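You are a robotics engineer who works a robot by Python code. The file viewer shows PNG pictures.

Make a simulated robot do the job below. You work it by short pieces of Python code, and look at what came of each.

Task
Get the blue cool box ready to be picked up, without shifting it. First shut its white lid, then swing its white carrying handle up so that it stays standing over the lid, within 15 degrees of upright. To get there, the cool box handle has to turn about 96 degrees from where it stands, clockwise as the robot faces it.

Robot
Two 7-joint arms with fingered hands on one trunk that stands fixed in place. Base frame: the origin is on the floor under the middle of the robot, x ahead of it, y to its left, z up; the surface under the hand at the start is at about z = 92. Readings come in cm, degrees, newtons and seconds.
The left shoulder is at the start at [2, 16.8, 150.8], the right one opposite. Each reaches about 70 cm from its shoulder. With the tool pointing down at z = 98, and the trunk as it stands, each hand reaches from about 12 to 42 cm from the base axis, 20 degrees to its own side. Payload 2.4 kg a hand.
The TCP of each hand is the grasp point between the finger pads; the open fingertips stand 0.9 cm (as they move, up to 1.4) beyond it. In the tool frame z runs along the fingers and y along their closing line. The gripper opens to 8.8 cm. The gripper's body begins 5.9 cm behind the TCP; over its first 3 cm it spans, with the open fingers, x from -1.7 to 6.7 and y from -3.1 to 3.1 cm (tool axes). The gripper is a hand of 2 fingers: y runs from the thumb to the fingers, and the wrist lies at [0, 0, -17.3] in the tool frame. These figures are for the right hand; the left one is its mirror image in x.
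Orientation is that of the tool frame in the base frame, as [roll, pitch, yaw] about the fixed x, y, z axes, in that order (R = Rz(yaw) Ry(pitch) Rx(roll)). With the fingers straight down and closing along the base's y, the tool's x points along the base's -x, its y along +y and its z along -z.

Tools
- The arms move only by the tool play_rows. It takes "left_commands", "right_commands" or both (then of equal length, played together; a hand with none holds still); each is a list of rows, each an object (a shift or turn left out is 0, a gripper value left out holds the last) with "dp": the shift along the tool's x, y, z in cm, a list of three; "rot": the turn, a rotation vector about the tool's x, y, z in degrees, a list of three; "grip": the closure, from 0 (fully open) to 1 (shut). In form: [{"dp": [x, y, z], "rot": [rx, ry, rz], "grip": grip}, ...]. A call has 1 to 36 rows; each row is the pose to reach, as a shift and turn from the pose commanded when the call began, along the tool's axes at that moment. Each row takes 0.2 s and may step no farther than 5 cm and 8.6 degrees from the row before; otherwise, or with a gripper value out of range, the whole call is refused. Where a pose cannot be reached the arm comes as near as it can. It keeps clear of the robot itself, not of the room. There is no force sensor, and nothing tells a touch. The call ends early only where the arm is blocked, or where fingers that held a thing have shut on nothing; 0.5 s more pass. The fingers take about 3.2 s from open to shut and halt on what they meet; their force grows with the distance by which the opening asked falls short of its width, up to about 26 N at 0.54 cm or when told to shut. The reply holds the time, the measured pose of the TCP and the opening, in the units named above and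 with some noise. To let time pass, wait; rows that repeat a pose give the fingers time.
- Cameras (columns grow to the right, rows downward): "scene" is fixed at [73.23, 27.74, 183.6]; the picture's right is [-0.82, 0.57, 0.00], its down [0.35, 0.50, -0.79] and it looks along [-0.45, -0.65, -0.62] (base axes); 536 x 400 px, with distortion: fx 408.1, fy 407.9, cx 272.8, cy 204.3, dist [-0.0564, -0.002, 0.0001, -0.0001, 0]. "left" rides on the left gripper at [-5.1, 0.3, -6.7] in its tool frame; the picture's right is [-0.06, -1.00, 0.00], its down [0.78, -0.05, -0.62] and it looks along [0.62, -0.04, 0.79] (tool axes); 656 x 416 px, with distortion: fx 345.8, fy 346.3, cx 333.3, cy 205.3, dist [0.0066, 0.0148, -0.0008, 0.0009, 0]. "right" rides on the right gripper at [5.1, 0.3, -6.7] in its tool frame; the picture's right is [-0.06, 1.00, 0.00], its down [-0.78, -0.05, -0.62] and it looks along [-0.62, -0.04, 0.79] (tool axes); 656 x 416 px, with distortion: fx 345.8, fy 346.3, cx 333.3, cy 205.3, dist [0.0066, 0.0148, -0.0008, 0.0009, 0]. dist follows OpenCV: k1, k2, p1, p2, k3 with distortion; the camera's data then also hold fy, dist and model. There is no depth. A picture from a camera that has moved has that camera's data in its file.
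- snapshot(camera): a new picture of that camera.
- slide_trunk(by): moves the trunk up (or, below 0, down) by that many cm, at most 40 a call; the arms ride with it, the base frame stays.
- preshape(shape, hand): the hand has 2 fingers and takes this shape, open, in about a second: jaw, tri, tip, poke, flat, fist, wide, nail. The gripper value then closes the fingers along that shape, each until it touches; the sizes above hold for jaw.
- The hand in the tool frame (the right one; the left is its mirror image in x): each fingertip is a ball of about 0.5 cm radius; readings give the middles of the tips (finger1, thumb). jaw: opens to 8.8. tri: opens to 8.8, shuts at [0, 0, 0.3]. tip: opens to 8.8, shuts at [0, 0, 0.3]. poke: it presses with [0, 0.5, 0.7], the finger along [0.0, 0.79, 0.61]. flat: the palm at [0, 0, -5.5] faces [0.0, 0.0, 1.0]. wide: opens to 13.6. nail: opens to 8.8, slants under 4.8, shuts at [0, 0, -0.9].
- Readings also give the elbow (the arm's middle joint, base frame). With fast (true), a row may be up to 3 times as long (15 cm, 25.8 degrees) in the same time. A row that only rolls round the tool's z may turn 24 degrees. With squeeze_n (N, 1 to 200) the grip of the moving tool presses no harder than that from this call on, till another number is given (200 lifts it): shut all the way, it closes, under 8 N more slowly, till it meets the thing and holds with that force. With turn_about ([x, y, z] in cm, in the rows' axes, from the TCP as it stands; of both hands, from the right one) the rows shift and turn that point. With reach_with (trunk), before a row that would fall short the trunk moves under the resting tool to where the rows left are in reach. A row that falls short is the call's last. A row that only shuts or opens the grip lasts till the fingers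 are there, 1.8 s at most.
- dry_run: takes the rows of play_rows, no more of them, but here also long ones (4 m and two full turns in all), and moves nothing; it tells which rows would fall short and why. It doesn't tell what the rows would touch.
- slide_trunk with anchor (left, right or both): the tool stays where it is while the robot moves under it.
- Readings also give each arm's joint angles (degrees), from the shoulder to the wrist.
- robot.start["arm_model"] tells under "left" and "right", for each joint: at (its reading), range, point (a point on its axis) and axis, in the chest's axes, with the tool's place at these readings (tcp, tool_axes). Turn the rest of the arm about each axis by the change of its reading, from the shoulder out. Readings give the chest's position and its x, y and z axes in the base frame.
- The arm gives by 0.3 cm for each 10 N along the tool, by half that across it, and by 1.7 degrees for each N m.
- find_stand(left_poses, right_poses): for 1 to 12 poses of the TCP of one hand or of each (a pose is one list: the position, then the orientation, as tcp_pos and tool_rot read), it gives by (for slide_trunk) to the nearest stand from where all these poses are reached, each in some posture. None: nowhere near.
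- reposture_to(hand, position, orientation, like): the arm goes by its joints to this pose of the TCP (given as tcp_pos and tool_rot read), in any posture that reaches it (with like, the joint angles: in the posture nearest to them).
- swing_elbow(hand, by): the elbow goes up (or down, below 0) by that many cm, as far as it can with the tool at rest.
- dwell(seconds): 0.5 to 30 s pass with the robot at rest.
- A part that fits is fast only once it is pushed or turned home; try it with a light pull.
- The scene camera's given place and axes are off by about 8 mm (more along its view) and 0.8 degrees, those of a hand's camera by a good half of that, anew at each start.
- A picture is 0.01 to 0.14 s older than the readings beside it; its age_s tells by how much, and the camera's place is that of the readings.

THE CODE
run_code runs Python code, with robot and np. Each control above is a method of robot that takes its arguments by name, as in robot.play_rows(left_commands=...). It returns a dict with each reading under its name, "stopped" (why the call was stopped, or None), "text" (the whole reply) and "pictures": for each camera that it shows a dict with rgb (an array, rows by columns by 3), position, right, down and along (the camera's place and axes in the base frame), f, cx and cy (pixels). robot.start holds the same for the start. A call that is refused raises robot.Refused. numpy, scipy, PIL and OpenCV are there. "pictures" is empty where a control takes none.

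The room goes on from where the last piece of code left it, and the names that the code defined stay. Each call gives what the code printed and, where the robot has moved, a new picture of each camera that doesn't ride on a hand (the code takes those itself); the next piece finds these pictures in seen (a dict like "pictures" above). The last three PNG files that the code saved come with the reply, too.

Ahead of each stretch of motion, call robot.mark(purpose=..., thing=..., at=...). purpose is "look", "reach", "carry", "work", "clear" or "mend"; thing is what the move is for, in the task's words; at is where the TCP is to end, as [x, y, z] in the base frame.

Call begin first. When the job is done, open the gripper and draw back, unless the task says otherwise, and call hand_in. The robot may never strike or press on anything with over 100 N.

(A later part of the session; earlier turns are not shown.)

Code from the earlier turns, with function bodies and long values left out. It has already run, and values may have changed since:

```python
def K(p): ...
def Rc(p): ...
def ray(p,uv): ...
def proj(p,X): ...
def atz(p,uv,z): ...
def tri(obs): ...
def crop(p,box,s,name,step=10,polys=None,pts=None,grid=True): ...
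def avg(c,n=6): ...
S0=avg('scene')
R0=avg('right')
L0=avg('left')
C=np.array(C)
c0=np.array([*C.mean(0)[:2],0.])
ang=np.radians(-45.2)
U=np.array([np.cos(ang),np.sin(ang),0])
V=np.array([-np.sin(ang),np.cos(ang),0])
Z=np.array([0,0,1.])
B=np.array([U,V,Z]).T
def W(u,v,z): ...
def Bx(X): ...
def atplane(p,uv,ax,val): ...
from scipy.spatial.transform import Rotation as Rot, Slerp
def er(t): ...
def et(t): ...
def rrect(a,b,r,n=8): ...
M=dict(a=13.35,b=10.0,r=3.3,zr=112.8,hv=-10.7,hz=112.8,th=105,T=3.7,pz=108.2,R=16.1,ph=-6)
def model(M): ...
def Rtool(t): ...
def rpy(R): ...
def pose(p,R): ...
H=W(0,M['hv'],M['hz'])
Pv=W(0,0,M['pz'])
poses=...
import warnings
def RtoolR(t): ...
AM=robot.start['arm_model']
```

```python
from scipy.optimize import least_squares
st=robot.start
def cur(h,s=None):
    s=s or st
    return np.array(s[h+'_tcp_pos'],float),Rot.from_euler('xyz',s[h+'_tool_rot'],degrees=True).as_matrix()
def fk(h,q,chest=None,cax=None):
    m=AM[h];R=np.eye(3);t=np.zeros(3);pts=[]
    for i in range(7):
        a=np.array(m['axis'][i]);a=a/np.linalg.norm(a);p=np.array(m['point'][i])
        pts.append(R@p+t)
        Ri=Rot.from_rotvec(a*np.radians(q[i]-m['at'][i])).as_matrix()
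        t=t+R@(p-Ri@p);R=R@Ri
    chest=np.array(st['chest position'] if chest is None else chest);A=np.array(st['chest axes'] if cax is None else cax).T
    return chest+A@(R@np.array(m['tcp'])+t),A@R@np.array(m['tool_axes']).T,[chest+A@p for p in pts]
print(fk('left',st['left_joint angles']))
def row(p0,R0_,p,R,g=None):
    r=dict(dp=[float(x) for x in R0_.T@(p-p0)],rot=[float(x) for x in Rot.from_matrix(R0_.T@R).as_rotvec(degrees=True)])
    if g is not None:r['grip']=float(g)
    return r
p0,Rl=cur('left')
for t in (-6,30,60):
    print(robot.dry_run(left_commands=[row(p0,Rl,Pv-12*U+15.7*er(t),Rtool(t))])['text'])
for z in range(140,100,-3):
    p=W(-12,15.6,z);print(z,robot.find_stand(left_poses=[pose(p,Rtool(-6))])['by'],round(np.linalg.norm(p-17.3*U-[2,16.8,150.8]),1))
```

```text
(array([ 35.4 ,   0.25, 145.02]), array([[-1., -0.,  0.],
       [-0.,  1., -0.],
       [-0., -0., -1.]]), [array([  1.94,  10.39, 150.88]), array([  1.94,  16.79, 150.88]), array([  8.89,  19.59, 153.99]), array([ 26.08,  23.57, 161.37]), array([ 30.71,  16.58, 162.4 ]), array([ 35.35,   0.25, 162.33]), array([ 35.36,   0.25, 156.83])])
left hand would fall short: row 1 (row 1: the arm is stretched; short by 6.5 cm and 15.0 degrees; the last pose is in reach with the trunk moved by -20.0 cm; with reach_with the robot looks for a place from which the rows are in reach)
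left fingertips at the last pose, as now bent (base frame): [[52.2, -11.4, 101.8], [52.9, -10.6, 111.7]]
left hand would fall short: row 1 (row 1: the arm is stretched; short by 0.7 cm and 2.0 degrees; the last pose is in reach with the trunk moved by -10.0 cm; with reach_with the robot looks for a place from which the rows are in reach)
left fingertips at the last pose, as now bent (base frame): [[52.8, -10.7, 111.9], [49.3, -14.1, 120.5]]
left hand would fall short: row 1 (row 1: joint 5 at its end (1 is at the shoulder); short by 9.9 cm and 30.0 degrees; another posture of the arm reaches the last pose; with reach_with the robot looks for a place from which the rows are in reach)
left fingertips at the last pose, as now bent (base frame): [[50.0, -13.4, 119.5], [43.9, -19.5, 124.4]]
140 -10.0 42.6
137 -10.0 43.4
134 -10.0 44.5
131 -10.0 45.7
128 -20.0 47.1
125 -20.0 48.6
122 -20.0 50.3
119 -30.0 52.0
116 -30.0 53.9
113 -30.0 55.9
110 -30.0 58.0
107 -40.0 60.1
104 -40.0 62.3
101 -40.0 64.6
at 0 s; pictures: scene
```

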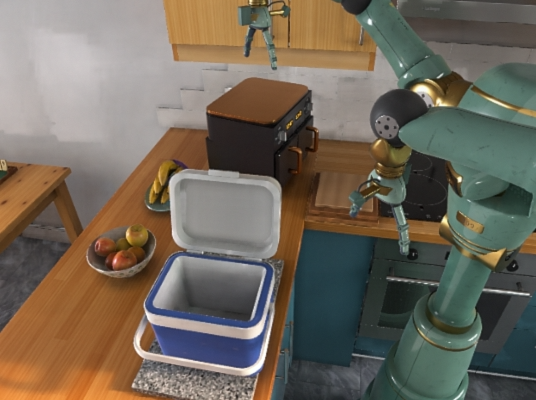

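```python
M.update(a=13.1,b=9.75,hv=-10.45,hz=112.4,zr=112.6,T=3.7,th=105)
H=W(0,M['hv'],M['hz'])
def RT(t,beta=0,pitch=0,side=-1):
    # hand along the hinge axis, closing along the tangent; beta leans it outward, pitch toward -tangent
    b=np.radians(beta);z=np.cos(b)*U+np.sin(b)*er(t);y=side*et(t);x=np.cross(y,z)
    R=np.array([x,y,z]).T
    return R@Rot.from_euler('x',side*pitch,degrees=True).as_matrix()
def ik(h,p,R,q0,chest=None,w=0.01):
    lo,hi=np.array(AM[h]['range']).T
    def f(q):
        pp,RR,_=fk(h,q,chest)
        return np.r_[pp-p,20*Rot.from_matrix(RR.T@R).as_rotvec(),w*(q-q0)]
    s=least_squares(f,np.clip(q0,lo+1e-3,hi-1e-3),bounds=(lo,hi));return s.x,np.linalg.norm(s.fun[:6])
def lidp(t,u=-12.1,r=15.3,h=None): return H+u*U+r*er(t)+(M['zr']-M['hz']+M['T']/2 if h is None else h)*et(t)
def bez(P,s):
    P=[np.array(p,float) for p in P]
    while len(P)>1:P=[(1-s)*a+s*b for a,b in zip(P,P[1:])]
    return P[0]
p0,Rr=cur('right')
for side in (-1,1):
  for b0 in (0,-20):
    R1=RT(105,b0,0,side);p1=lidp(105)-6*R1[:,2]
    sl=Slerp([0,1],Rot.from_matrix([Rr,R1]));print('side',side,b0,'turn',np.degrees(Rot.from_matrix(Rr.T@R1).magnitude()))
    path=[(bez([p0,p1-4*U+12*Z,p1],s),sl(s).as_matrix()) for s in np.linspace(0,1,19)[1:]]
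    path+=[(lidp(t),RT(t,b0*(t-8)/97,0,side)) for t in np.linspace(105,8,14)]
    print(robot.dry_run(right_commands=[row(p0,Rr,p,R) for p,R in path])['text'])
    q=np.array(st['right_joint angles'])
    for i,(p,R) in enumerate(path):
        q,e=ik('right',p,R,q)
        if i%6==0 or i==len(path)-1: print(i,q.round(0),round(e,2),Bx(fk('right',q)[2][3]))
```

```text
side -1 0 turn 104.65337384302308
right hand would fall short: row 7, 8, 9, 10, 11, 12, 13, 14, 15, 16, 17, 18, 19, 20, 21, 22, 23, 24, 25, 26, 27, 28, 29, 30, 31, 32 (row 7: joint 4 at its end (1 is at the shoulder); short by 1.6 cm and 4.0 degrees; another posture of the arm reaches the last pose; with reach_with the robot looks for a place from which the rows are in reach)
right fingertips at the last pose, as now bent (base frame): [[45.0, -18.4, 111.8], [44.0, -19.3, 121.5]]
0 [  5. 124.  10.  93. -57.  97. 101.] 0.01 [-26.68 -39.04 166.46]
6 [ 39. 119. -27. 144. -96.  65. 154.] 1.59 [-30.26 -45.42 161.88]
12 [ 130.  112. -147.  144. -164.   70.  172.] 9.78 [-28.71 -46.01 143.61]
18 [ 142.  147. -147.  134. -164.   42.  142.] 13.5 [-40.37 -43.95 132.32]
24 [ 143.  147. -147.  142. -164.   46.   96.] 18.96 [-39.96 -43.54 131.96]
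30 [ 143.  147. -147.  136. -148.   41.   38.] 28.22 [-39.95 -43.53 131.95]
31 [ 143.  147. -147.  135. -145.   41.   28.] 29.55 [-40.   -43.58 131.99]
side -1 -20 turn 87.80605123896969
right hand would fall short: row 8, 9, 10, 11, 12, 13, 14, 15, 16, 17, 18, 19, 20, 21, 22, 23, 24, 25, 26, 27, 28, 29, 30, 31, 32 (row 8: joint 4 at its end (1 is at the shoulder); short by 1.3 cm and 3.0 degrees; another posture of the arm reaches the last pose; with reach_with the robot looks for a place from which the rows are in reach)
right fingertips at the last pose, as now bent (base frame): [[45.0, -18.4, 111.8], [44.0, -19.3, 121.5]]
0 [  4. 124.  10.  92. -56.  98. 100.] 0.01 [-26.6  -38.72 166.67]
6 [ 39. 121. -25. 142. -86.  67. 149.] 0.01 [-30.95 -45.45 162.59]
12 [ 144.  103. -147.  144. -139.   85.  172.] 7.8 [-25.15 -43.79 145.68]
18 [ 141.  147. -147.  141. -164.   58.  148.] 8.43 [-40.43 -44.01 132.37]
24 [ 145.  147. -147.  144. -164.   57.  102.] 18.92 [-39.49 -43.06 131.58]
30 [ 143.  147. -147.  137. -149.   42.   40.] 28.42 [-39.94 -43.52 131.94]
31 [ 143.  147. -147.  135. -145.   41.   28.] 29.55 [-40.   -43.58 131.99]
side 1 0 turn 138.43980000819855
right hand would fall short: row 9, 10, 11, 12, 13, 14, 15, 16, 17, 18, 19, 20, 21, 22, 23, 24, 25, 26, 27, 28, 29, 30, 31, 32 (row 9: joint 4 at its end (1 is at the shoulder); short by 0.9 cm and 3.0 degrees; another posture of the arm reaches the last pose; with reach_with the robot looks for a place from which the rows are in reach)
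right fingertips at the last pose, as now bent (base frame): [[44.0, -19.4, 121.5], [45.0, -18.4, 111.8]]
0 [ -1. 127.  12.  91. -57. 100.  93.] 0.01 [-26.34 -37.15 167.71]
6 [-12. 136.  13. 137. -85.  87. 110.] 0.01 [-25.64 -32.27 169.86]
12 [ -66.  147.   26.  144. -120.  115.  128.] 1.48 [-17.92 -18.12 158.08]
18 [ -66.  147.   -1.  137. -164.  107.  101.] 6.24 [-17.5  -19.34 157.51]
24 [ -66.  147.   18.  130. -160.  101.   39.] 8.32 [-17.79 -18.44 157.85]
30 [ -66.  147.   21.  122. -161.   80.  -12.] 16.39 [-17.83 -18.32 157.93]
31 [ -66.  147.   20.  122. -161.   77.  -19.] 17.88 [-17.82 -18.35 157.91]
side 1 -20 turn 135.16839668087414
right hand would fall short: row 9, 10, 11, 12, 13, 14, 15, 16, 17, 18, 19, 20, 21, 22, 23, 24, 25, 26, 27, 28, 29, 30, 31, 32 (row 9: joint 4 at its end (1 is at the shoulder); short by 0.9 cm and 4.0 degrees; another posture of the arm reaches the last pose; with reach_with the robot looks for a place from which the rows are in reach)
right fingertips at the last pose, as now bent (base frame): [[44.0, -19.4, 121.5], [45.0, -18.4, 111.8]]
0 [ -0. 127.  13.  91. -57. 101.  91.] 0.01 [-26.3  -37.32 167.54]
6 [ -3. 128.  11. 136. -83.  88.  97.] 0.0 [-26.02 -36.62 167.77]
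12 [ -48.  147.   20.  144. -116.   93.  112.] 4.03 [-20.08 -20.63 164.36]
18 [ -66.  147.   -0.  138. -164.   97.  100.] 2.18 [-17.54 -19.21 157.54]
24 [ -66.  147.   22.  128. -150.   97.   38.] 6.89 [-17.86 -18.27 157.96]
30 [ -66.  147.   21.  122. -159.   80.  -12.] 16.48 [-17.84 -18.3  157.94]
31 [ -66.  147.   20.  122. -161.   77.  -19.] 17.88 [-17.82 -18.35 157.91]
at 0 s; pictures: scene
```

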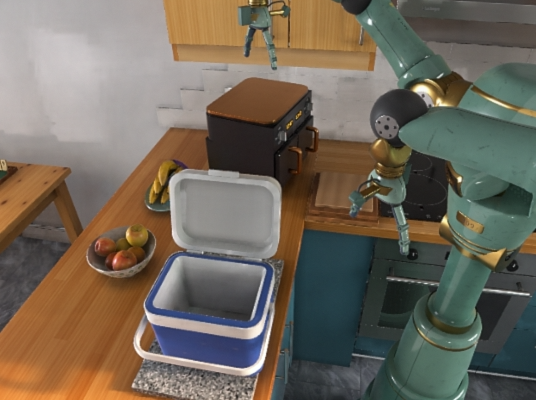

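```python
import time
def rotm(a,t):
    Kx=np.array([[0,-a[2],a[1]],[a[2],0,-a[0]],[-a[1],a[0],0]]);return np.eye(3)+np.sin(t)*Kx+(1-np.cos(t))*Kx@Kx
AX={h:[np.array(a)/np.linalg.norm(a) for a in AM[h]['axis']] for h in AM};PT={h:np.array(AM[h]['point']) for h in AM}
def fk(h,q,chest=None,cax=None):
    m=AM[h];R=np.eye(3);t=np.zeros(3);pts=[]
    for i in range(7):
        p=PT[h][i];pts.append(R@p+t)
        Ri=rotm(AX[h][i],np.radians(q[i]-m['at'][i]));t=t+R@(p-Ri@p);R=R@Ri
    chest=np.array(st['chest position'] if chest is None else chest);A=np.array(st['chest axes'] if cax is None else cax).T
    return chest+A@(R@np.array(m['tcp'])+t),A@R@np.array(m['tool_axes']).T,[chest+A@p for p in pts]
rng=np.random.default_rng(0)
lo,hi=np.array(AM['right']['range']).T
def sols(h,p,R,chest=None,n=40):
    out=[]
    for _ in range(n):
        q,e=ik(h,p,R,rng.uniform(lo,hi),chest,w=0.002)
        if e<0.1: out.append(q)
    return sorted(out,key=lambda q:(q[5]>0,q[1]))
t0=time.time()
for nm,p,R,ch in [('lid105 b0',lidp(105),RT(105,0),None),('lid105 b-30',lidp(105),RT(105,-30),None),('lid8',lidp(8),RT(8,0),None)]:
    print(nm)
    for q in sols('right',p,R,ch,24): print(q.round(0),Bx(fk('right',q,ch)[2][3]).round(0))
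print(time.time()-t0)
```

```text
lid105 b0
[-18. -23.  27. 125. -66. -13. -21.] [-54. -22. 126.]
[-27.  22.  -3. 125. -70. -60.   9.] [-43. -38. 127.]
[-23.  40. -17. 125. -64. -78.  18.] [-36. -40. 130.]
[  16.   66.  -70.  125.  -46. -108.   39.] [-23. -38. 138.]
[  40.   67.  -98.  125.  -38. -115.   47.] [-21. -35. 141.]
[-18. -23.  27. 125. 114.  13. 159.] [-54. -22. 126.]
[ 170.  123.  142.  125.  125.   96. -152.] [-28. -40. 135.]
lid105 b-30
[ 98. -19. 147. 139.  17. -76. 161.] [-30.  -0. 152.]
[  98.   79. -147.  139.   -7.  -89.   53.] [-20. -38. 149.]
[ 32.  83. -77. 139. -10. -87.  42.] [-22. -40. 146.]
[ 33.  83. -78. 139. -10. -87.  42.] [-22. -40. 146.]
[  55.   83. -101.  139.   -9.  -88.   45.] [-21. -40. 147.]
[ 52.  83. -98. 139.  -9. -88.  44.] [-21. -40. 147.]
[-66. 113.  11. 139.  -3. -90.  66.] [-18. -34. 153.]
[-24.  17.  13. 139. 164.  68. 148.] [-43. -36. 126.]
[-28.  40.   4. 139. 163.  75. 172.] [-36. -42. 131.]
[ -28.   56.   -4.  139.  164.   80. -171.] [-31. -43. 136.]
lid8
[  10.  -18.    5.   65. -122.  -51.  -61.] [-44. -14. 126.]
[  10.  -10.   -8.   65. -108.  -58.  -66.] [-42. -16. 125.]
[  55.   15. -117.   65.   -7. -106.  -36.] [-25. -13. 135.]
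[  41.   18.  -88.   65.  -34. -101.  -51.] [-27. -16. 131.]
[ 11. -23.  14.  65.  46.  46. 123.] [-45. -12. 127.]
[ 11. -23.  14.  65.  46.  46. 123.] [-45. -12. 127.]
[ 10. -22.  12.  65.  48.  47. 123.] [-45. -12. 126.]
[ 10. -21.  10.  65.  51.  48. 121.] [-45. -13. 126.]
[ 10. -19.   6.  65.  56.  50. 119.] [-44. -13. 126.]
[ 15.   3. -32.  65.  96.  73. 113.] [-37. -18. 125.]
[  65.    8. -139.   65. -164.  105.  157.] [-25.  -9. 137.]
[  65.    8. -139.   65. -164.  105.  157.] [-25.  -9. 137.]
[ 23.  12. -53.  65. 115.  86. 116.] [-32. -18. 127.]
[ 39.  18. -85.  65. 143. 100. 128.] [-27. -16. 130.]
[ 40.  18. -87.  65. 145. 100. 128.] [-27. -16. 131.]
2.705185890197754
at 0 s; pictures: none, as the robot has not moved
```

```python
q0=np.array(st['right_joint angles'])
for side,b0,back,qs in [(-1,0,6,[-25,15,0,130,-70,-55,5]),(-1,-15,6,[-25,25,0,135,-50,-65,5]),(-1,-15,6,[-25,0,10,135,-50,-45,-15]),(1,0,6,[-25,15,0,130,110,55,5]),(1,-15,6,[-25,15,0,130,130,55,5])]:
    R1=RT(105,b0,0,side);p1=lidp(105)-back*R1[:,2]
    q1,e=ik('right',p1,R1,np.array(qs,float),w=0.003);print('side',side,b0,q1.round(0),round(e,2),Bx(p1))
    path=[]
    for s in np.linspace(0,1,31)[1:]:
        p,R,pts=fk('right',q0+s*(q1-q0));path.append((p,R))
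        if round(s*30)%3==0: print('  ',round(s,1),Bx(p).round(0),'z',(R[:,2]@B).round(1),'elb',Bx(pts[3]).round(0))
    print(robot.dry_run(right_commands=[row(p0,Rr,p,R) for p,R in path])['text'])
print('fryer top',[atplane(S0,uv,2,122) for uv in [(208,108),(274,125),(308,88),(250,78)]])
print('fryer foot',atplane(S0,(283,189),2,92),atplane(S0,(313,152),2,92),'wall',atplane(S0,(172,128),2,92),atplane(S0,(340,142),2,92))
```

```text
side -1 0 [-36.  12.  -6. 131. -82. -58.  11.] 0.0 [-18.1  -16.39 126.65]
   0.1 [ -5. -19. 150.] z [ 0.   0.2 -1. ] elb [-24. -39. 163.]
   0.2 [ -4. -16. 143.] z [ 0.   0.4 -0.9] elb [-22. -40. 158.]
   0.3 [ -4. -13. 136.] z [ 0.   0.6 -0.8] elb [-22. -41. 152.]
   0.4 [ -5. -10. 132.] z [ 0.1  0.8 -0.6] elb [-23. -42. 146.]
   0.5 [ -7.  -8. 129.] z [ 0.2  0.9 -0.4] elb [-26. -43. 141.]
   0.6 [ -9.  -6. 127.] z [ 0.4  0.9 -0.2] elb [-29. -43. 137.]
   0.7 [-11.  -7. 127.] z [ 0.6  0.8 -0.1] elb [-33. -42. 133.]
   0.8 [-13.  -8. 127.] z [0.8 0.6 0. ] elb [-38. -41. 130.]
   0.9 [-15. -12. 127.] z [0.9 0.4 0.1] elb [-44. -40. 128.]
   1.0 [-18. -16. 127.] z [ 1.  0. -0.] elb [-49. -37. 128.]
every row is in reach
right fingertips at the last pose, as now bent (base frame): [[28.9, -26.0, 127.9], [22.1, -32.6, 125.4]]
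side -1 -15 [-36.  25.  -6. 144. -53. -70.  -4.] 0.03 [-17.9  -16.79 128.15]
   0.1 [ -6. -17. 150.] z [-0.   0.2 -1. ] elb [-24. -38. 163.]
   0.2 [ -5. -14. 144.] z [-0.   0.5 -0.9] elb [-22. -40. 159.]
   0.3 [ -6. -10. 139.] z [-0.   0.7 -0.7] elb [-22. -41. 154.]
   0.4 [ -8.  -7. 136.] z [ 0.   0.8 -0.5] elb [-23. -42. 149.]
   0.5 [-10.  -5. 134.] z [ 0.1  0.9 -0.3] elb [-24. -42. 144.]
   0.6 [-11.  -4. 133.] z [ 0.3  0.9 -0.1] elb [-27. -43. 140.]
   0.7 [-12.  -5. 132.] z [ 0.6  0.8 -0. ] elb [-30. -43. 136.]
   0.8 [-13.  -8. 131.] z [0.8 0.6 0. ] elb [-35. -43. 133.]
   0.9 [-15. -12. 130.] z [ 0.9  0.4 -0.1] elb [-39. -42. 131.]
   1.0 [-18. -17. 128.] z [ 1.   0.1 -0.2] elb [-44. -41. 129.]
right hand would fall short: row 30 (row 30: joint 4 at its end (1 is at the shoulder); short by 0.6 cm and 2.0 degrees; the last pose is in reach with the trunk moved by 5.0 cm; with reach_with the robot looks for a place from which the rows are in reach)
right fingertips at the last pose, as now bent (base frame): [[28.8, -26.4, 129.3], [22.0, -33.0, 126.8]]
side -1 -15 [-36.   1.   5. 144. -49. -50. -23.] 0.03 [-17.9  -16.79 128.15]
   0.1 [ -6. -18. 150.] z [-0.1  0.3 -1. ] elb [-23. -39. 163.]
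   0.2 [ -7. -14. 143.] z [-0.1  0.5 -0.9] elb [-22. -40. 157.]
   0.3 [ -8. -10. 138.] z [-0.1  0.7 -0.7] elb [-22. -41. 151.]
   0.4 [-10.  -7. 135.] z [-0.1  0.9 -0.4] elb [-24. -42. 145.]
   0.5 [-12.  -5. 134.] z [ 0.1  1.  -0.2] elb [-27. -42. 139.]
   0.6 [-13.  -4. 134.] z [ 0.3  1.  -0. ] elb [-31. -42. 135.]
   0.7 [-13.  -6. 133.] z [0.5 0.8 0.1] elb [-36. -41. 131.]
   0.8 [-14.  -8. 132.] z [0.8 0.6 0.1] elb [-42. -40. 129.]
   0.9 [-15. -12. 130.] z [ 0.9  0.4 -0. ] elb [-47. -37. 127.]
   1.0 [-18. -17. 128.] z [ 1.   0.1 -0.2] elb [-53. -35. 128.]
right hand would fall short: row 30 (row 30: joint 4 at its end (1 is at the shoulder); short by 0.6 cm and 2.0 degrees; the last pose is in reach with the trunk moved by 5.0 cm; with reach_with the robot looks for a place from which the rows are in reach)
right fingertips at the last pose, as now bent (base frame): [[28.8, -26.4, 129.3], [22.0, -33.0, 126.8]]
side 1 0 [-36.  12.  -6. 131.  98.  58.  11.] 0.0 [-18.1  -16.39 126.65]
   0.1 [-11. -18. 151.] z [-0.4  0.3 -0.9] elb [-24. -39. 163.]
   0.2 [-15. -15. 148.] z [-0.6  0.5 -0.6] elb [-22. -40. 158.]
   0.3 [-18. -13. 147.] z [-0.8  0.6 -0.2] elb [-22. -41. 152.]
   0.4 [-19. -12. 147.] z [-0.7  0.6  0.3] elb [-23. -42. 146.]
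   0.5 [-19. -13. 148.] z [-0.5  0.6  0.7] elb [-26. -43. 141.]
   0.6 [-17. -14. 146.] z [-0.1  0.5  0.9] elb [-29. -43. 137.]
   0.7 [-15. -16. 143.] z [0.4 0.3 0.9] elb [-33. -42. 133.]
   0.8 [-14. -17. 138.] z [0.7 0.1 0.7] elb [-38. -41. 130.]
   0.9 [-15. -17. 132.] z [0.9 0.  0.4] elb [-44. -40. 128.]
   1.0 [-18. -16. 127.] z [ 1.  0. -0.] elb [-49. -37. 128.]
right hand would fall short: row 22, 23, 24, 25, 26, 27, 28, 29, 30 (row 22: joint 2, 6 at its end (1 is at the shoulder); short by 0.4 cm and 102.0 degrees; another posture of the arm reaches the last pose; with reach_with the robot looks for a place from which the rows are in reach)
right fingertips at the last pose, as now bent (base frame): [[22.2, -32.7, 125.4], [28.8, -25.9, 127.9]]
side 1 -15 [-37.  17.  -3. 144. 128.  64. -10.] 0.04 [-17.9  -16.79 128.15]
   0.1 [-12. -17. 152.] z [-0.4  0.3 -0.9] elb [-24. -38. 163.]
   0.2 [-17. -14. 149.] z [-0.7  0.4 -0.5] elb [-22. -40. 158.]
   0.3 [-20. -13. 150.] z [-0.8  0.5 -0. ] elb [-22. -41. 153.]
   0.4 [-21. -13. 152.] z [-0.7  0.5  0.5] elb [-23. -42. 148.]
   0.5 [-19. -14. 153.] z [-0.4  0.4  0.8] elb [-25. -43. 143.]
   0.6 [-16. -16. 151.] z [0.1 0.2 1. ] elb [-28. -43. 138.]
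   0.7 [-13. -18. 147.] z [0.5 0.1 0.9] elb [-32. -43. 134.]
   0.8 [-12. -20. 140.] z [ 0.8 -0.   0.5] elb [-37. -42. 131.]
   0.9 [-14. -19. 133.] z [ 1.  -0.   0.1] elb [-42. -41. 129.]
   1.0 [-18. -17. 128.] z [ 1.   0.1 -0.2] elb [-47. -39. 129.]
right hand would fall short: row 20, 21, 22, 23, 24, 25, 26, 27, 28, 29, 30 (row 20: joint 2, 6 at its end (1 is at the shoulder); short by 0.4 cm and 103.0 degrees; the last pose is in reach with the trunk moved by 5.0 cm; with reach_with the robot looks for a place from which the rows are in reach)
right fingertips at the last pose, as now bent (base frame): [[22.1, -33.1, 126.8], [28.7, -26.4, 129.3]]
fryer top [array([ 21.73, -70.56, 122.  ]), array([ -3.59, -61.72, 122.  ]), array([-11.11, -95.05, 122.  ]), array([  13.49, -101.4 ,  122.  ])]
fryer foot [ -6.03 -67.97  92.  ] [-14.57 -97.62  92.  ] wall [  54.73 -108.26   92.  ] [ -25.79 -108.72   92.  ]
at 0 s; pictures: scene
```

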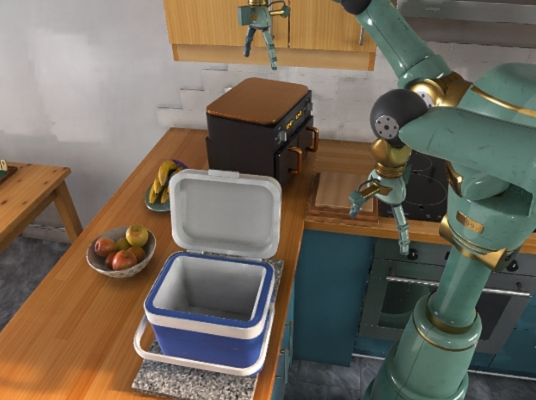

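```python
HP=np.array([[0,5.2,.5],[0,-5.2,.5],[0,4.5,-4],[0,-4.5,-4],[6.7,3,-6],[6.7,-3,-6],[6.7,0,-9],[-2,3,-6],[-2,-3,-6],[-5,0,-11],[0,0,-17]])
def liddist(X,t=105):
    d=X-H;l=np.stack([d@U,d@er(t)-10.7,d@et(t)-2],-1)
    qq=np.abs(l)-[13.2,10.7,2.]
    return np.linalg.norm(np.maximum(qq,0),axis=-1)+np.minimum(qq.max(-1),0)
R1=RT(105);p1=lidp(105)-6*U
q1,e=ik('right',p1,R1,np.array([-36,12,-6,131,-82,-58,11.]),w=0.003)
N=24;ss=np.linspace(0,1,N+1)
def qpath(x):
    cp=[q0,*x.reshape(3,7),q1];return np.array([bez(cp,s) for s in ss])
def cost(x):
    Q=qpath(x);F=[fk('right',q) for q in Q];P=np.array([f[0] for f in F]);Rs=np.array([f[1] for f in F])
    cl=np.array([liddist(p+HP@R.T) for p,R in zip(P,Rs)])
    return np.r_[0.12*np.diff(Q,axis=0).ravel(),1.5*np.diff(P,axis=0).ravel(),22*np.diff(Rs,axis=0).ravel(),
       3*np.maximum(0,5-cl).ravel(),1.0*np.maximum(0,Q-(hi-7)).ravel(),np.maximum(0,lo+7-Q).ravel()]
x0=np.array([q0+s*(q1-q0) for s in (.25,.5,.75)]);x0[:,3]=[130,140,138];x0[:,5]+=25
sol=least_squares(cost,x0.ravel(),max_nfev=60)
Q=qpath(sol.x);path=[]
f0=fk('right',q0)
for s,q in zip(ss,Q):
    p,R,pts=fk('right',q);p=p+(1-s)*(p0-f0[0]);path.append((p,R))
    print(q.round(0),Bx(p).round(1),(R[:,2]@B).round(2),liddist(p+HP@R.T).min().round(1))
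path=path[1:]
full=path+[(lidp(t),RT(t)) for t in np.linspace(105,8,8)]
print(robot.dry_run(right_commands=[row(p0,Rr,p,R) for p,R in full])['text'])
```

```text
[ -2. 128.  13.  81. -53. 104.  91.] [ -7.6 -20.7 157.8] [ 0.  0. -1.] 24.3
[ -0. 120.  18.  88. -56. 101.  98.] [ -8.4 -19.3 156.1] [ 0.01  0.1  -0.99] 22.8
[  2. 113.  21.  95. -60.  98. 105.] [ -9.  -17.9 154.5] [ 0.04  0.19 -0.98] 21.1
[  3. 106.  24. 101. -65.  96. 110.] [ -9.6 -16.6 152.9] [ 0.08  0.27 -0.96] 19.1
[  3.  99.  27. 107. -71.  93. 115.] [-10.  -15.3 151.4] [ 0.13  0.36 -0.93] 17.2
[  3.  91.  28. 113. -77.  90. 118.] [-10.3 -13.9 149.9] [ 0.17  0.45 -0.88] 15.4
[  2.  83.  30. 119. -83.  87. 120.] [-10.6 -12.5 148.3] [ 0.2   0.53 -0.82] 13.6
[  1.  76.  31. 123. -90.  83. 120.] [-10.9 -11.1 146.7] [ 0.23  0.62 -0.75] 12.0
[ -0.  67.  31. 127. -96.  79. 120.] [-11.4  -9.8 145.1] [ 0.26  0.7  -0.67] 10.7
[  -3.   59.   31.  131. -102.   75.  118.] [-11.9  -8.6 143.5] [ 0.28  0.77 -0.58] 8.2
[  -5.   51.   30.  134. -108.   71.  115.] [-12.6  -7.6 141.7] [ 0.29  0.82 -0.49] 5.8
[  -9.   42.   29.  136. -113.   65.  110.] [-13.3  -6.8 139.9] [ 0.32  0.86 -0.4 ] 4.4
[ -12.   34.   28.  137. -117.   60.  105.] [-14.2  -6.2 138.1] [ 0.35  0.88 -0.32] 4.8
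[ -16.   25.   26.  138. -121.   54.   99.] [-15.1  -5.8 136.2] [ 0.39  0.89 -0.24] 5.1
[ -20.   17.   24.  138. -124.   47.   91.] [-16.2  -5.6 134.4] [ 0.44  0.88 -0.17] 4.8
[ -23.   10.   22.  138. -125.   40.   84.] [-17.2  -5.6 132.8] [ 0.5   0.86 -0.11] 4.8
[ -27.    3.   19.  137. -126.   32.   75.] [-18.2  -5.9 131.3] [ 0.58  0.82 -0.06] 5.3
[ -31.   -2.   16.  136. -125.   23.   66.] [-19.1  -6.3 130.1] [ 0.65  0.76 -0.01] 5.7
[ -34.   -7.   13.  135. -123.   14.   57.] [-19.9  -7.1 129.2] [0.74 0.68 0.03] 5.0
[ -37.   -9.   10.  133. -120.    4.   48.] [-20.4  -8.2 128.5] [0.82 0.57 0.06] 4.5
[ -39.  -10.    7.  132. -115.   -7.   39.] [-20.7  -9.6 128. ] [0.89 0.45 0.08] 4.7
[ -40.   -9.    3.  131. -109.  -18.   30.] [-20.7 -11.3 127.5] [0.94 0.33 0.08] 5.3
[ -40.   -5.   -0.  130. -102.  -31.   23.] [-20.4 -13.1 127. ] [0.98 0.2  0.07] 5.6
[-39.   2.  -3. 130. -93. -44.  16.] [-19.6 -14.9 126.6] [1.   0.09 0.04] 5.7
[-36.  12.  -6. 131. -82. -58.  11.] [-18.1 -16.4 126.6] [ 1.  0. -0.] 5.4
every row is in reach
right fingertips at the last pose, as now bent (base frame): [[45.0, -18.4, 111.8], [44.0, -19.3, 121.5]]
at 0 s; pictures: scene
```

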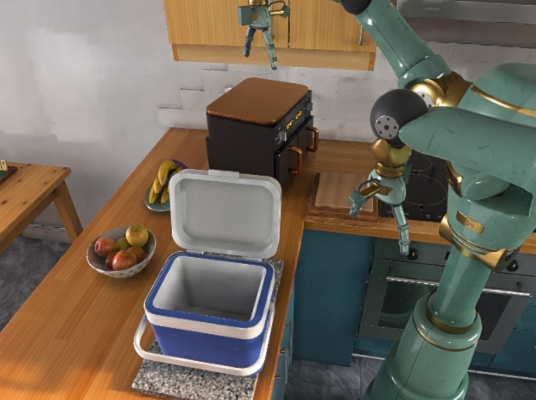

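```python
sl=Slerp([0,1],Rot.from_matrix([Rr,R1]))
def blend(k):
    out=[]
    for s,(p,R) in zip(ss[1:],path):
        pd=bez([p0,W(-17,-17.5,145),p1],s);Rd=sl(s).as_matrix()
        out.append((pd+k*(p-pd),Rd@Rot.from_rotvec(k*Rot.from_matrix(Rd.T@R).as_rotvec()).as_matrix()))
    return out
for k in (0.4,0.6,0.7,0.8,0.9):
    pa=blend(k);full=pa+[(lidp(t),RT(t)) for t in np.linspace(105,8,8)]
    print(k,min(liddist(p+HP@R.T).min() for p,R in pa).round(1),min(np.linalg.norm(p-17.3*R[:,2]-[2,-16.8,150.8]) for p,R in pa).round(1),robot.dry_run(right_commands=[row(p0,Rr,p,R) for p,R in full])['text'][:260])
# hand stays pointing down longer, wrist passes inside the shoulder
for vv,lag in [(-8,1.5),(-4,1.5),(-8,2),(-4,1),(0,1),(-8,.7)]:
    pa=[(bez([p0,W(-16,vv,146),W(-18,vv,132),p1],s),sl(s**lag).as_matrix()) for s in ss[1:]];full=pa+[(lidp(t),RT(t)) for t in np.linspace(105,8,8)]
    print(vv,lag,min(liddist(p+HP@R.T).min() for p,R in pa).round(1),min(np.linalg.norm(p-17.3*R[:,2]-[2,-16.8,150.8]) for p,R in pa).round(1),robot.dry_run(right_commands=[row(p0,Rr,p,R) for p,R in full])['text'][:260])
```

```text
0.4 1.9 15.6 right hand would fall short: row 11, 12, 13, 14, 15, 16, 17, 18, 19, 20, 21, 22, 23, 24, 25, 26, 27, 28, 29, 30, 31, 32 (row 11: joint 4 at its end (1 is at the shoulder); short by 1.3 cm and 4.0 degrees; another posture of the arm reaches the last pose; with 
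0.6 1.9 17.8 right hand would fall short: row 11, 12, 13, 14, 15, 16, 17, 18, 19, 20, 21, 22, 23, 24, 25, 26, 27, 28, 29, 30, 31, 32 (row 11: joint 4 at its end (1 is at the shoulder); short by 0.4 cm and 1.0 degrees; another posture of the arm reaches the last pose; with 
0.7 2.7 19.1 right hand would fall short: row 12, 13, 14, 15, 16, 17, 18, 19, 20, 21, 22, 23, 24, 25, 26, 27, 28, 29, 30, 31, 32 (row 12: joint 4 at its end (1 is at the shoulder); short by 1.3 cm and 3.0 degrees; another posture of the arm reaches the last pose; with reac
0.8 3.4 20.6 right hand would fall short: row 13, 14, 15, 16, 17, 18, 19, 20, 21, 22, 23, 24, 25, 26, 27, 28, 29, 30, 31, 32 (row 13: joint 4 at its end (1 is at the shoulder); short by 1.0 cm and 3.0 degrees; another posture of the arm reaches the last pose; with reach_wi
0.9 3.9 22.2 right hand would fall short: row 20, 21, 22, 23, 24, 25, 26, 27, 28, 29, 30, 31, 32 (row 20: the arm would meet the robot's body; short by 1.4 cm and 8.0 degrees; another posture of the arm reaches the last pose; with reach_with the robot looks for a place fro
-8 1.5 2.4 17.2 right hand would fall short: row 13, 14, 15, 16, 17, 18, 19, 20, 21, 22, 23, 24, 25, 26, 27, 28, 29, 30, 31, 32 (row 13: joint 4, 7 at its end (1 is at the shoulder); short by 1.4 cm and 5.0 degrees; another posture of the arm reaches the last pose; with reach
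-4 1.5 3.1 18.6 right hand would fall short: row 13, 14, 15, 16, 17, 18, 19, 20, 21, 22, 23, 24, 25, 26, 27, 28, 29, 30, 31, 32 (row 13: joint 1, 7 at its end (1 is at the shoulder); short by 1.3 cm and 4.0 degrees; another posture of the arm reaches the last pose; with reach
-8 2 2.1 17.4 right hand would fall short: row 14, 15, 16, 17, 18, 19, 20, 21, 22, 23, 24, 25, 26, 27, 28, 29, 30, 31, 32 (row 14: joint 4, 7 at its end (1 is at the shoulder); short by 0.5 cm and 2.0 degrees; another posture of the arm reaches the last pose; with reach_wit
-4 1 3.4 18.6 right hand would fall short: row 11, 12, 13, 14, 15, 16, 17, 18, 19, 20, 21, 22, 23, 24, 25, 26, 27, 28, 29, 30, 31, 32 (row 11: joint 1, 7 at its end (1 is at the shoulder); short by 1.7 cm and 5.0 degrees; another posture of the arm reaches the last pose; wi
0 1 3.7 20.7 right hand would fall short: row 9, 10, 11, 12, 13, 14, 15, 16, 17, 18, 19, 20, 21, 22, 23, 24, 25, 26, 27, 28, 29, 30, 31, 32 (row 9: joint 7 at its end (1 is at the shoulder); short by 0.6 cm and 1.0 degrees; another posture of the arm reaches the last pose;
-8 0.7 2.9 16.6 right hand would fall short: row 9, 10, 11, 12, 13, 14, 15, 16, 17, 18, 19, 20, 21, 22, 23, 24, 25, 26, 27, 28, 29, 30, 31, 32 (row 9: joint 4, 7 at its end (1 is at the shoulder); short by 1.8 cm and 4.0 degrees; another posture of the arm reaches the last po
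at 0 s; pictures: scene
```

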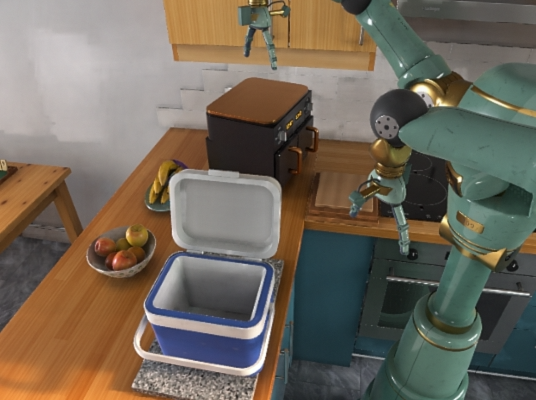

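```python
def mkpath(q1,q4max,q2min,wq=0.12,N=22):
    ss=np.linspace(0,1,N+1)
    l2=lo+7;h2=hi-7;l2[1]=q2min;h2[3]=q4max
    def qp(x):
        cp=[q0,*x.reshape(3,7),q1];return np.array([bez(cp,s) for s in ss])
    def cost(x):
        Q=qp(x);F=[fk('right',q) for q in Q];P=np.array([f[0] for f in F]);Rs=np.array([f[1] for f in F])
        cl=np.array([liddist(p+HP@R.T) for p,R in zip(P,Rs)])
        return np.r_[wq*np.diff(Q,axis=0).ravel(),1.5*np.diff(P,axis=0).ravel(),22*np.diff(Rs,axis=0).ravel(),
           3*np.maximum(0,5-cl).ravel(),np.maximum(0,Q-h2).ravel(),np.maximum(0,l2-Q).ravel()]
    s_=least_squares(cost,sol.x,max_nfev=40);Q=qp(s_.x)
    pa=[]
    for s,q in zip(ss,Q):
        p,R,_=fk('right',q);pa.append((p+(1-s)*(p0-f0[0]),R))
    return Q,pa[1:]
def steps(pa,p,R):
    a=[(p,R)]+pa
    return max(np.linalg.norm(y[0]-x[0]) for x,y in zip(a,a[1:])).round(1),max(np.degrees(Rot.from_matrix(x[1].T@y[1]).magnitude()) for x,y in zip(a,a[1:])).round(1)
cands={}
for q4m,q2m,qs in [(133,10,[-36,18,-10,131,-80,-64,15.]),(133,22,[-33,28,-18,131,-77,-74,20.]),(136,22,[-33,28,-18,131,-77,-74,20.])]:
    qq,e=ik('right',p1,R1,np.array(qs),w=0.003)
    Q,pa=mkpath(qq,q4m,q2m,0.2,24);cands[q4m,q2m]=(Q,pa)
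    print(q4m,q2m,qq.round(0),'steps',steps(pa,p0,Rr),'vmax',max(Bx(p)[1] for p,R in pa).round(1),'clear',min(liddist(p+HP@R.T).min() for p,R in pa).round(1))
    res=[]
    for j in range(7):
        d=rng.normal(size=3)*0.5*(j>0);w=rng.normal(size=3)*2*(j>0)
        pp=[(p+d*np.sin(np.pi*(i+1)/24),R@Rot.from_rotvec(w*np.sin(np.pi*(i+1)/24),degrees=True).as_matrix()) for i,(p,R) in enumerate(pa)]
        tx=robot.dry_run(right_commands=[row(p0,Rr,p,R) for p,R in pp+[(lidp(t),RT(t)) for t in np.linspace(105,8,8)]])['text']
        res.append('ok' if tx.startswith('every') else tx[tx.find('('):][:50])
    print(res)
```

```text
133 10 [-35.  18. -10. 131. -80. -64.  12.] steps (np.float64(2.7), np.float64(8.7)) vmax -6.2 clear 4.5
["(row 20: the arm would meet the robot's body; shor", "(row 18: the arm would meet the robot's body; shor", "(row 20: the arm would meet the robot's body; shor", "(row 20: the arm would meet the robot's body; shor", "(row 20: the arm would meet the robot's body; shor", "(row 22: the arm would meet the robot's body; shor", 'ok']
133 22 [-32.  28. -17. 131. -77. -75.  14.] steps (np.float64(2.7), np.float64(8.9)) vmax -6.2 clear 4.5
["(row 20: the arm would meet the robot's body; shor", "(row 20: the arm would meet the robot's body; shor", "(row 20: the arm would meet the robot's body; shor", "(row 20: the arm would meet the robot's body; shor", "(row 20: the arm would meet the robot's body; shor", "(row 20: the arm would meet the robot's body; shor", "(row 20: the arm would meet the robot's body; shor"]
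136 22 [-32.  28. -17. 131. -77. -75.  14.] steps (np.float64(2.4), np.float64(9.5)) vmax -7.0 clear 4.4
["(row 20: the arm would meet the robot's body; shor", "(row 18: the arm would meet the robot's body; shor", "(row 18: the arm would meet the robot's body; shor", "(row 18: the arm would meet the robot's body; shor", 'ok', "(row 20: the arm would meet the robot's body; shor", "(row 17: the arm would meet the robot's body; shor"]
at 0 s; pictures: scene
```

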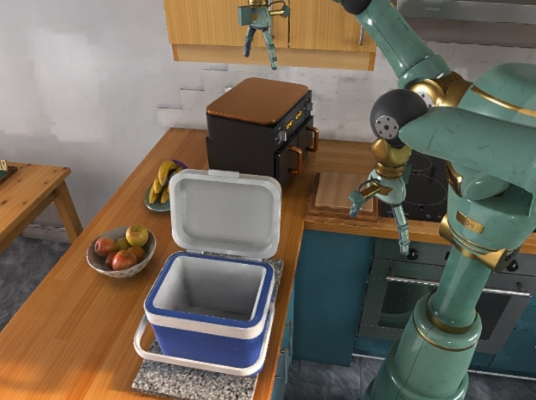

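```python
def lin(qa,qb,n=20): return [fk('right',qa+s*(qb-qa)) for s in np.linspace(0,1,n+1)]
for clr in (4,6):
  for q2m in (0,10):
    l2=lo+7;h2=hi-7;l2[1]=q2m;h2[3]=138;h2[5]=-25
    def cost(q):
        F=lin(q0,q);p,R,_=F[-1]
        cl=np.array([liddist(p+HP@R.T) for p,R,_ in F])
        return np.r_[p-p1,15*Rot.from_matrix(R.T@R1).as_rotvec(),6*np.maximum(0,clr-cl).ravel(),3*np.maximum(0,q-h2),3*np.maximum(0,l2-q)]
    s_=least_squares(cost,q1+[0,0,10,5,0,10,0],max_nfev=80);q=s_.x;F=lin(q0,q,10)
    print(clr,q.round(0),Bx(F[-1][0]),np.degrees(Rot.from_matrix(F[-1][1].T@R1).magnitude()).round(0),'elb',Bx(F[-1][2][3]))
    for p,R,_ in F[2::2]: print('    ',Bx(p).round(0),(R[:,2]@B).round(1),liddist(p+HP@R.T).min().round(1))
crop(S0,(220,0,310,80),8,'a.png',grid=False);crop(S0,(335,130,430,265),7,'b.png',grid=False)
```

```text
4 [  -2.   28.  -27.  138.  -68. -108.  -20.] [-16.52 -13.73 135.53] 19.0 elb [-33.95 -31.27 126.35]
     [ -2. -14. 147.] [ 0.2  0.5 -0.8] 12.9
     [ -2.  -6. 142.] [ 0.3  0.9 -0.3] 5.0
     [ -4.  -3. 142.] [0.6 0.8 0.2] 5.4
     [ -8.  -8. 141.] [0.9 0.3 0.4] 4.9
     [-17. -14. 136.] [ 0.9 -0.3 -0.1] 5.0
4 [  -2.   28.  -27.  138.  -68. -108.  -20.] [-16.52 -13.73 135.53] 19.0 elb [-33.95 -31.27 126.35]
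     [ -2. -14. 147.] [ 0.2  0.5 -0.8] 12.9
     [ -2.  -6. 142.] [ 0.3  0.9 -0.3] 5.0
     [ -4.  -3. 142.] [0.6 0.8 0.2] 5.4
     [ -8.  -8. 141.] [0.9 0.3 0.4] 4.9
     [-17. -14. 136.] [ 0.9 -0.3 -0.1] 5.0
6 [  12.   37.  -40.  138.  -37. -108.   -1.] [-16.81  -5.48 132.51] 21.0 elb [-28.11 -29.87 129.09]
     [ -3. -13. 148.] [ 0.1  0.6 -0.8] 13.7
     [ -2.  -6. 144.] [ 0.3  0.9 -0.3] 6.3
     [ -3.  -3. 142.] [0.6 0.8 0.1] 7.2
     [ -8.  -3. 138.] [0.9 0.4 0.1] 7.7
     [-17.  -5. 133.] [ 0.9  0.1 -0.3] 5.9
6 [  12.   37.  -40.  138.  -37. -108.   -1.] [-16.81  -5.48 132.51] 21.0 elb [-28.11 -29.87 129.09]
     [ -3. -13. 148.] [ 0.1  0.6 -0.8] 13.7
     [ -2.  -6. 144.] [ 0.3  0.9 -0.3] 6.3
     [ -3.  -3. 142.] [0.6 0.8 0.1] 7.2
     [ -8.  -3. 138.] [0.9 0.4 0.1] 7.7
     [-17.  -5. 133.] [ 0.9  0.1 -0.3] 5.9
at 0 s; pictures: a.png, b.png
```

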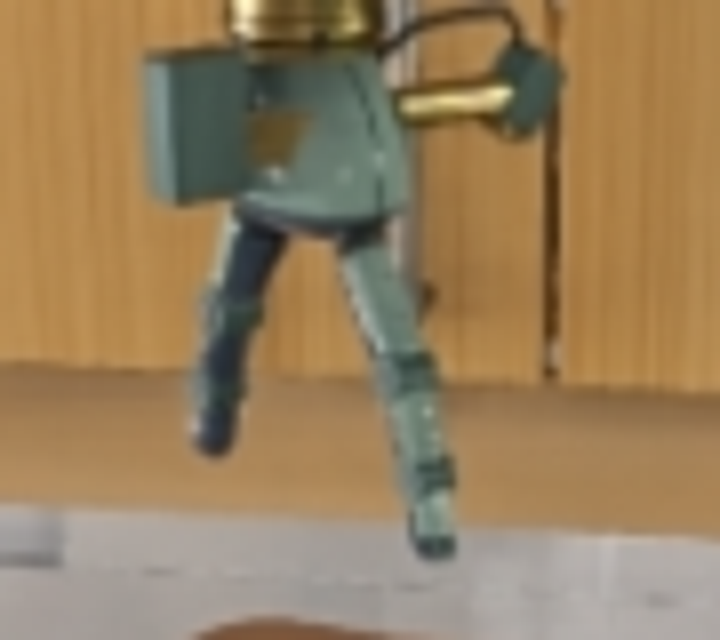

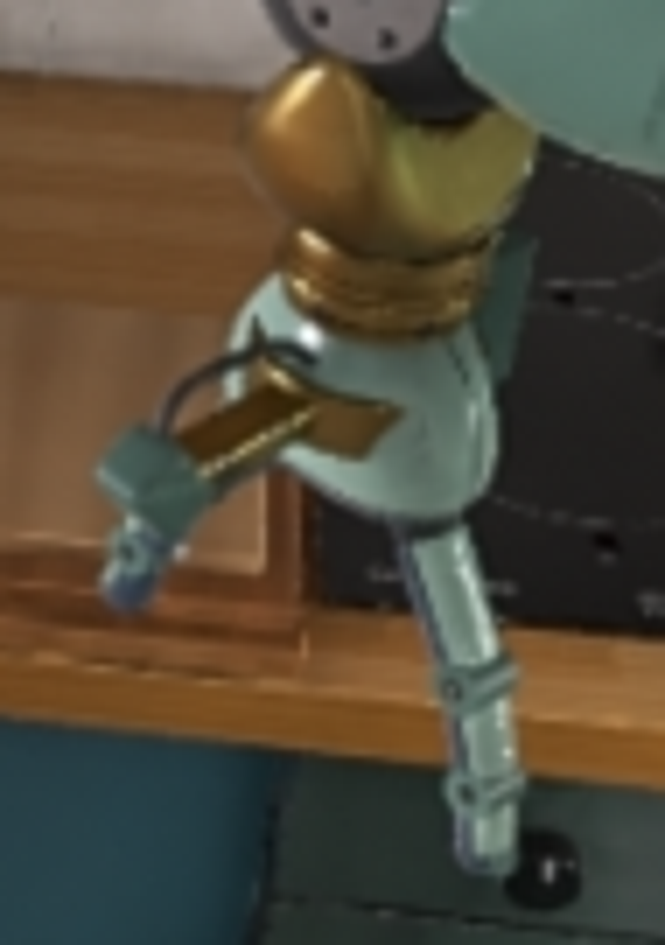

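```python
def tips(h,s=None):
    s=s or st;p,R=cur(h,s);return p+np.array(s[h+'_fingertips'])@R.T
print(proj(S0,tips('right')),'seen (273.75,67.0),(246.1,54.1)');print(proj(S0,tips('left')),'seen (403.8,251.4),(352.6,213.5)')
Q,pa=cands[136,22]
q=q0.copy()
for i,(p,R) in enumerate(pa):
    q,e=ik('right',p,R,q,w=0.003)
    F=lin(q,Q[-1],10)
    print(i+1,Bx(p).round(0),Q[i+1].round(0),q.round(0),'rest clear',min(liddist(p+HP@R.T).min() for p,R,_ in F).round(1))
```

```text
[[272.37  64.58]
 [244.85  51.07]] seen (273.75,67.0),(246.1,54.1)
[[400.99 248.82]
 [350.93 211.6 ]] seen (403.8,251.4),(352.6,213.5)
1 [ -8. -19. 156.] [ -1. 119.  20.  88. -57. 102.  97.] [ -0. 124.  13.  87. -53.  98.  94.] rest clear -1.3
2 [ -9. -18. 154.] [ -2. 111.  26.  94. -61. 100. 102.] [  3. 119.  13.  93. -54.  92.  97.] rest clear -0.7
3 [-10. -16. 153.] [ -3. 104.  31. 100. -64.  97. 106.] [  7. 114.  11.  99. -56.  87. 100.] rest clear -0.6
4 [-10. -15. 152.] [ -5.  97.  36. 105. -68.  94. 108.] [ 12. 107.   9. 105. -59.  82. 102.] rest clear -0.4
5 [-11. -14. 150.] [ -7.  90.  39. 111. -71.  89. 109.] [ 23. 101.  -1. 110. -63.  77. 104.] rest clear -0.2
6 [-11. -12. 148.] [-11.  84.  41. 115. -74.  84. 109.] [ 34. 105. -18. 115. -59.  64. 100.] rest clear 0.2
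7 [-12. -11. 147.] [-14.  78.  43. 120. -76.  77. 108.] [ 39. 107. -30. 119. -57.  52.  96.] rest clear 0.5
8 [-13. -10. 145.] [-18.  73.  43. 123. -79.  71. 106.] [ 42. 108. -39. 123. -54.  40.  90.] rest clear 0.8
9 [-14.  -9. 143.] [-22.  68.  42. 127. -81.  64. 103.] [ 45. 108. -48. 126. -51.  30.  83.] rest clear 1.1
10 [-15.  -8. 142.] [-25.  63.  40. 130. -84.  56.  99.] [ 49. 107. -59. 129. -47.  20.  74.] rest clear 1.4
11 [-16.  -8. 140.] [-29.  58.  38. 132. -86.  48.  95.] [ 59. 105. -74. 131. -40.  13.  60.] rest clear 1.8
12 [-17.  -7. 138.] [-33.  54.  34. 134. -87.  39.  89.] [  82.  104. -102.  133.  -32.    7.   45.] rest clear 2.8
13 [-18.  -7. 137.] [-36.  50.  30. 135. -89.  30.  84.] [ 111.  108. -134.  135.  -33.    3.   36.] rest clear 4.2
14 [-18.  -7. 135.] [-39.  47.  25. 136. -90.  21.  78.] [ 105.  104. -138.  136.  -91.  -14.   89.] rest clear 4.2
15 [-19.  -7. 134.] [-42.  44.  20. 137. -91.  11.  71.] [ 103.  100. -147.  136.  -85.  -30.   78.] rest clear 4.3
16 [-20.  -8. 133.] [-44.  41.  14. 137. -92.   2.  64.] [  92.   91. -147.  136.  -81.  -50.   71.] rest clear 4.2
17 [-21.  -8. 132.] [-45.  38.   8. 137. -92.  -8.  57.] [  82.   82. -147.  136.  -78.  -69.   65.] rest clear 4.5
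18 [-21.  -9. 131.] [-46.  35.   3. 136. -92. -18.  50.] [  74.   74. -145.  136.  -74.  -86.   60.] rest clear 4.8
19 [-21. -10. 129.] [-46.  33.  -3. 135. -91. -28.  43.] [  66.   68. -142.  135.  -70.  -99.   55.] rest clear 4.5
20 [-21. -11. 128.] [-45.  32.  -8. 134. -90. -38.  37.] [  60.   63. -138.  134.  -66. -110.   51.] rest clear 4.8
21 [-21. -12. 127.] [-43.  30. -12. 133. -88. -47.  30.] [  49.   62. -126.  133.  -63. -115.   46.] rest clear 5.3
22 [-21. -14. 127.] [-40.  29. -15. 132. -85. -57.  24.] [  31.   63. -104.  132.  -63. -115.   40.] rest clear 5.0
23 [-20. -15. 126.] [-37.  28. -17. 132. -81. -66.  19.] [  16.   62.  -84.  131.  -61. -115.   35.] rest clear 4.9
24 [-18. -16. 127.] [-32.  28. -17. 131. -77. -75.  14.] [   4.   59.  -66.  131.  -58. -115.   30.] rest clear 4.9
at 0 s; pictures: none, as the robot has not moved
```

```python
qg=Q[-1]
l2=lo+7;h2=hi-7;l2[1]=20;h2[3]=139
def cost(q):
    F=lin(q0,q,12)+lin(q,qg,12)[1:];P=np.array([f[0] for f in F]);Rs=np.array([f[1] for f in F])
    cl=np.array([liddist(p+HP@R.T) for p,R,_ in F])
    return np.r_[0.02*(q-q0),0.02*(q-qg),1.5*np.diff(P,axis=0).ravel(),22*np.diff(Rs,axis=0).ravel(),3*np.maximum(0,5.3-cl).ravel(),np.maximum(0,q-h2),np.maximum(0,l2-q)]
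qm=least_squares(cost,Q[12],max_nfev=80).x;print(qm.round(0),qg.round(0))
for p,R,pts in lin(q0,qm,6)+lin(qm,qg,6)[1:]: print(Bx(p).round(0),(R[:,2]@B).round(1),liddist(p+HP@R.T).min().round(1),'wrist',Bx(pts[5]).round(0),'elb',Bx(pts[3]).round(0))
```

```text
[ 40. 112. -65. 140. -21. -13.  50.] [-32.  28. -17. 131. -77. -75.  14.]
[ -8. -21. 158.] [ 0.  0. -1.] 24.5 wrist [ -8. -21. 175.] elb [-26. -37. 168.]
[ -7. -19. 153.] [ 0.   0.2 -1. ] 20.1 wrist [ -8. -23. 170.] elb [-27. -39. 167.]
[ -8. -16. 149.] [ 0.1  0.4 -0.9] 14.8 wrist [ -9. -24. 165.] elb [-27. -41. 165.]
[ -9. -14. 146.] [ 0.1  0.6 -0.8] 10.8 wrist [-10. -25. 159.] elb [-28. -42. 163.]
[-10. -12. 143.] [ 0.1  0.8 -0.6] 8.3 wrist [-13. -25. 154.] elb [-28. -44. 162.]
[-12. -10. 141.] [ 0.2  0.8 -0.5] 5.3 wrist [-17. -25. 149.] elb [-28. -45. 160.]
[-14. -10. 139.] [ 0.4  0.8 -0.4] 5.3 wrist [-21. -24. 146.] elb [-28. -46. 158.]
[-16.  -5. 137.] [ 0.4  0.9 -0.3] 6.1 wrist [-22. -20. 142.] elb [-24. -43. 153.]
[-17.  -2. 136.] [ 0.4  0.9 -0.1] 8.9 wrist [-24. -17. 138.] elb [-22. -41. 147.]
[-18.  -1. 135.] [ 0.5  0.9 -0. ] 9.8 wrist [-27. -15. 135.] elb [-24. -40. 140.]
[-17.  -3. 133.] [0.7 0.7 0.1] 7.7 wrist [-30. -15. 132.] elb [-28. -40. 134.]
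[-17.  -8. 130.] [0.9 0.4 0.1] 2.5 wrist [-33. -15. 129.] elb [-34. -40. 130.]
[-18. -16. 127.] [1. 0. 0.] 5.4 wrist [-35. -16. 127.] elb [-42. -40. 129.]
at 0 s; pictures: none, as the robot has not moved
```

```python
p1=lidp(105)-7*U
qg,e=ik('right',p1,R1,np.array([-35,22,-13,131,-80,-68,16.]),w=0.003);print(qg,e)
def cost(q):
    F=lin(q0,q,12)+lin(q,qg,12)[1:];P=np.array([f[0] for f in F]);Rs=np.array([f[1] for f in F])
    cl=np.array([liddist(p+HP@R.T) for p,R,_ in F])
    return np.r_[0.02*(q-q0),0.02*(q-qg),1.5*np.diff(P,axis=0).ravel(),22*np.diff(Rs,axis=0).ravel(),6*np.maximum(0,5.3-cl).ravel()]
for q2max in (40,65):
    l2=lo+7;h2=hi-7;l2[1]=15;h2[3]=140;h2[1]=q2max
    qm=least_squares(cost,np.clip(Q[12],l2+1,h2-1),bounds=(l2,h2),max_nfev=80).x;print(qm.round(0),qg.round(0))
    for p,R,pts in lin(q0,qm,6)+lin(qm,qg,8)[1:]: print(Bx(p).round(0),(R[:,2]@B).round(1),liddist(p+HP@R.T).min().round(1),'wrist',Bx(pts[5]).round(0),'elb',Bx(pts[3]).round(0))
    cands[q2max]=qm
```

```text
[-35.16  21.14 -13.78 131.53 -80.73 -69.12  12.97] 0.0001589116653878601
[  23.   40.   11.  119. -114.   92.   93.] [-35.  21. -14. 132. -81. -69.  13.]
[ -8. -21. 158.] [ 0.  0. -1.] 24.5 wrist [ -8. -21. 175.] elb [-26. -37. 168.]
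[ -7. -23. 152.] [-0.   0.1 -1. ] 19.4 wrist [ -7. -24. 170.] elb [-24. -40. 162.]
[ -6. -22. 147.] [ 0.   0.2 -1. ] 14.1 wrist [ -6. -25. 164.] elb [-23. -42. 156.]
[ -6. -19. 142.] [ 0.   0.3 -1. ] 9.2 wrist [ -7. -24. 159.] elb [-22. -41. 149.]
[ -7. -14. 140.] [ 0.1  0.4 -0.9] 5.2 wrist [ -8. -22. 155.] elb [-22. -39. 143.]
[ -9.  -8. 139.] [ 0.1  0.6 -0.8] 6.4 wrist [-11. -19. 153.] elb [-22. -35. 137.]
[-11.  -2. 141.] [ 0.1  0.8 -0.6] 7.4 wrist [-14. -15. 152.] elb [-23. -29. 133.]
[-14.   2. 140.] [ 0.1  0.9 -0.4] 8.7 wrist [-15. -14. 147.] elb [-25. -30. 131.]
[-16.   4. 140.] [ 0.   1.  -0.2] 11.0 wrist [-17. -13. 143.] elb [-28. -31. 130.]
[-17.   4. 140.] [0.1 1.  0.1] 9.1 wrist [-19. -13. 139.] elb [-31. -32. 128.]
[-18.   3. 140.] [0.3 0.9 0.3] 9.7 wrist [-22. -13. 135.] elb [-33. -34. 127.]
[-17.   0. 139.] [0.5 0.8 0.4] 11.1 wrist [-25. -13. 132.] elb [-36. -35. 127.]
[-16.  -4. 136.] [0.7 0.6 0.3] 7.0 wrist [-29. -14. 130.] elb [-40. -37. 127.]
[-17. -10. 131.] [0.9 0.3 0.2] 1.4 wrist [-33. -15. 128.] elb [-43. -38. 128.]
[-19. -16. 127.] [1. 0. 0.] 6.3 wrist [-36. -16. 127.] elb [-46. -40. 129.]
[ 46.  65. -79. 140. -30. -89.  28.] [-35.  21. -14. 132. -81. -69.  13.]
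[ -8. -21. 158.] [ 0.  0. -1.] 24.5 wrist [ -8. -21. 175.] elb [-26. -37. 168.]
[ -4. -17. 151.] [ 0.1  0.4 -0.9] 16.7 wrist [ -6. -24. 166.] elb [-25. -40. 163.]
[ -3. -12. 146.] [ 0.2  0.7 -0.6] 11.2 wrist [ -6. -25. 157.] elb [-24. -42. 158.]
[ -3.  -6. 143.] [ 0.4  0.9 -0.3] 4.9 wrist [ -9. -22. 148.] elb [-23. -42. 153.]
[ -6.  -3. 141.] [ 0.5  0.8 -0. ] 6.9 wrist [-15. -17. 142.] elb [-22. -41. 148.]
[-10.  -1. 139.] [0.7 0.7 0. ] 9.7 wrist [-22. -13. 139.] elb [-21. -38. 144.]
[-15.  -2. 137.] [ 0.9  0.5 -0.1] 9.0 wrist [-30. -11. 138.] elb [-20. -33. 142.]
[-17.  -1. 136.] [ 0.8  0.5 -0. ] 10.9 wrist [-31. -10. 137.] elb [-21. -33. 138.]
[-18.   0. 136.] [ 0.8  0.6 -0. ] 12.1 wrist [-33.  -9. 136.] elb [-23. -32. 135.]
[-19.  -0. 135.] [0.9 0.5 0. ] 12.1 wrist [-34.  -9. 135.] elb [-25. -33. 132.]
[-19.  -1. 134.] [0.9 0.5 0. ] 10.6 wrist [-34.  -9. 133.] elb [-29. -34. 130.]
[-19.  -4. 132.] [0.9 0.4 0. ] 8.1 wrist [-35. -10. 132.] elb [-32. -35. 128.]
[-19.  -7. 130.] [1.  0.3 0. ] 5.0 wrist [-35. -11. 130.] elb [-37. -36. 127.]
[-19. -11. 128.] [ 1.   0.1 -0. ] 4.3 wrist [-36. -13. 128.] elb [-41. -38. 127.]
[-19. -16. 127.] [1. 0. 0.] 6.3 wrist [-36. -16. 127.] elb [-46. -40. 129.]
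at 0 s; pictures: none, as the robot has not moved
```

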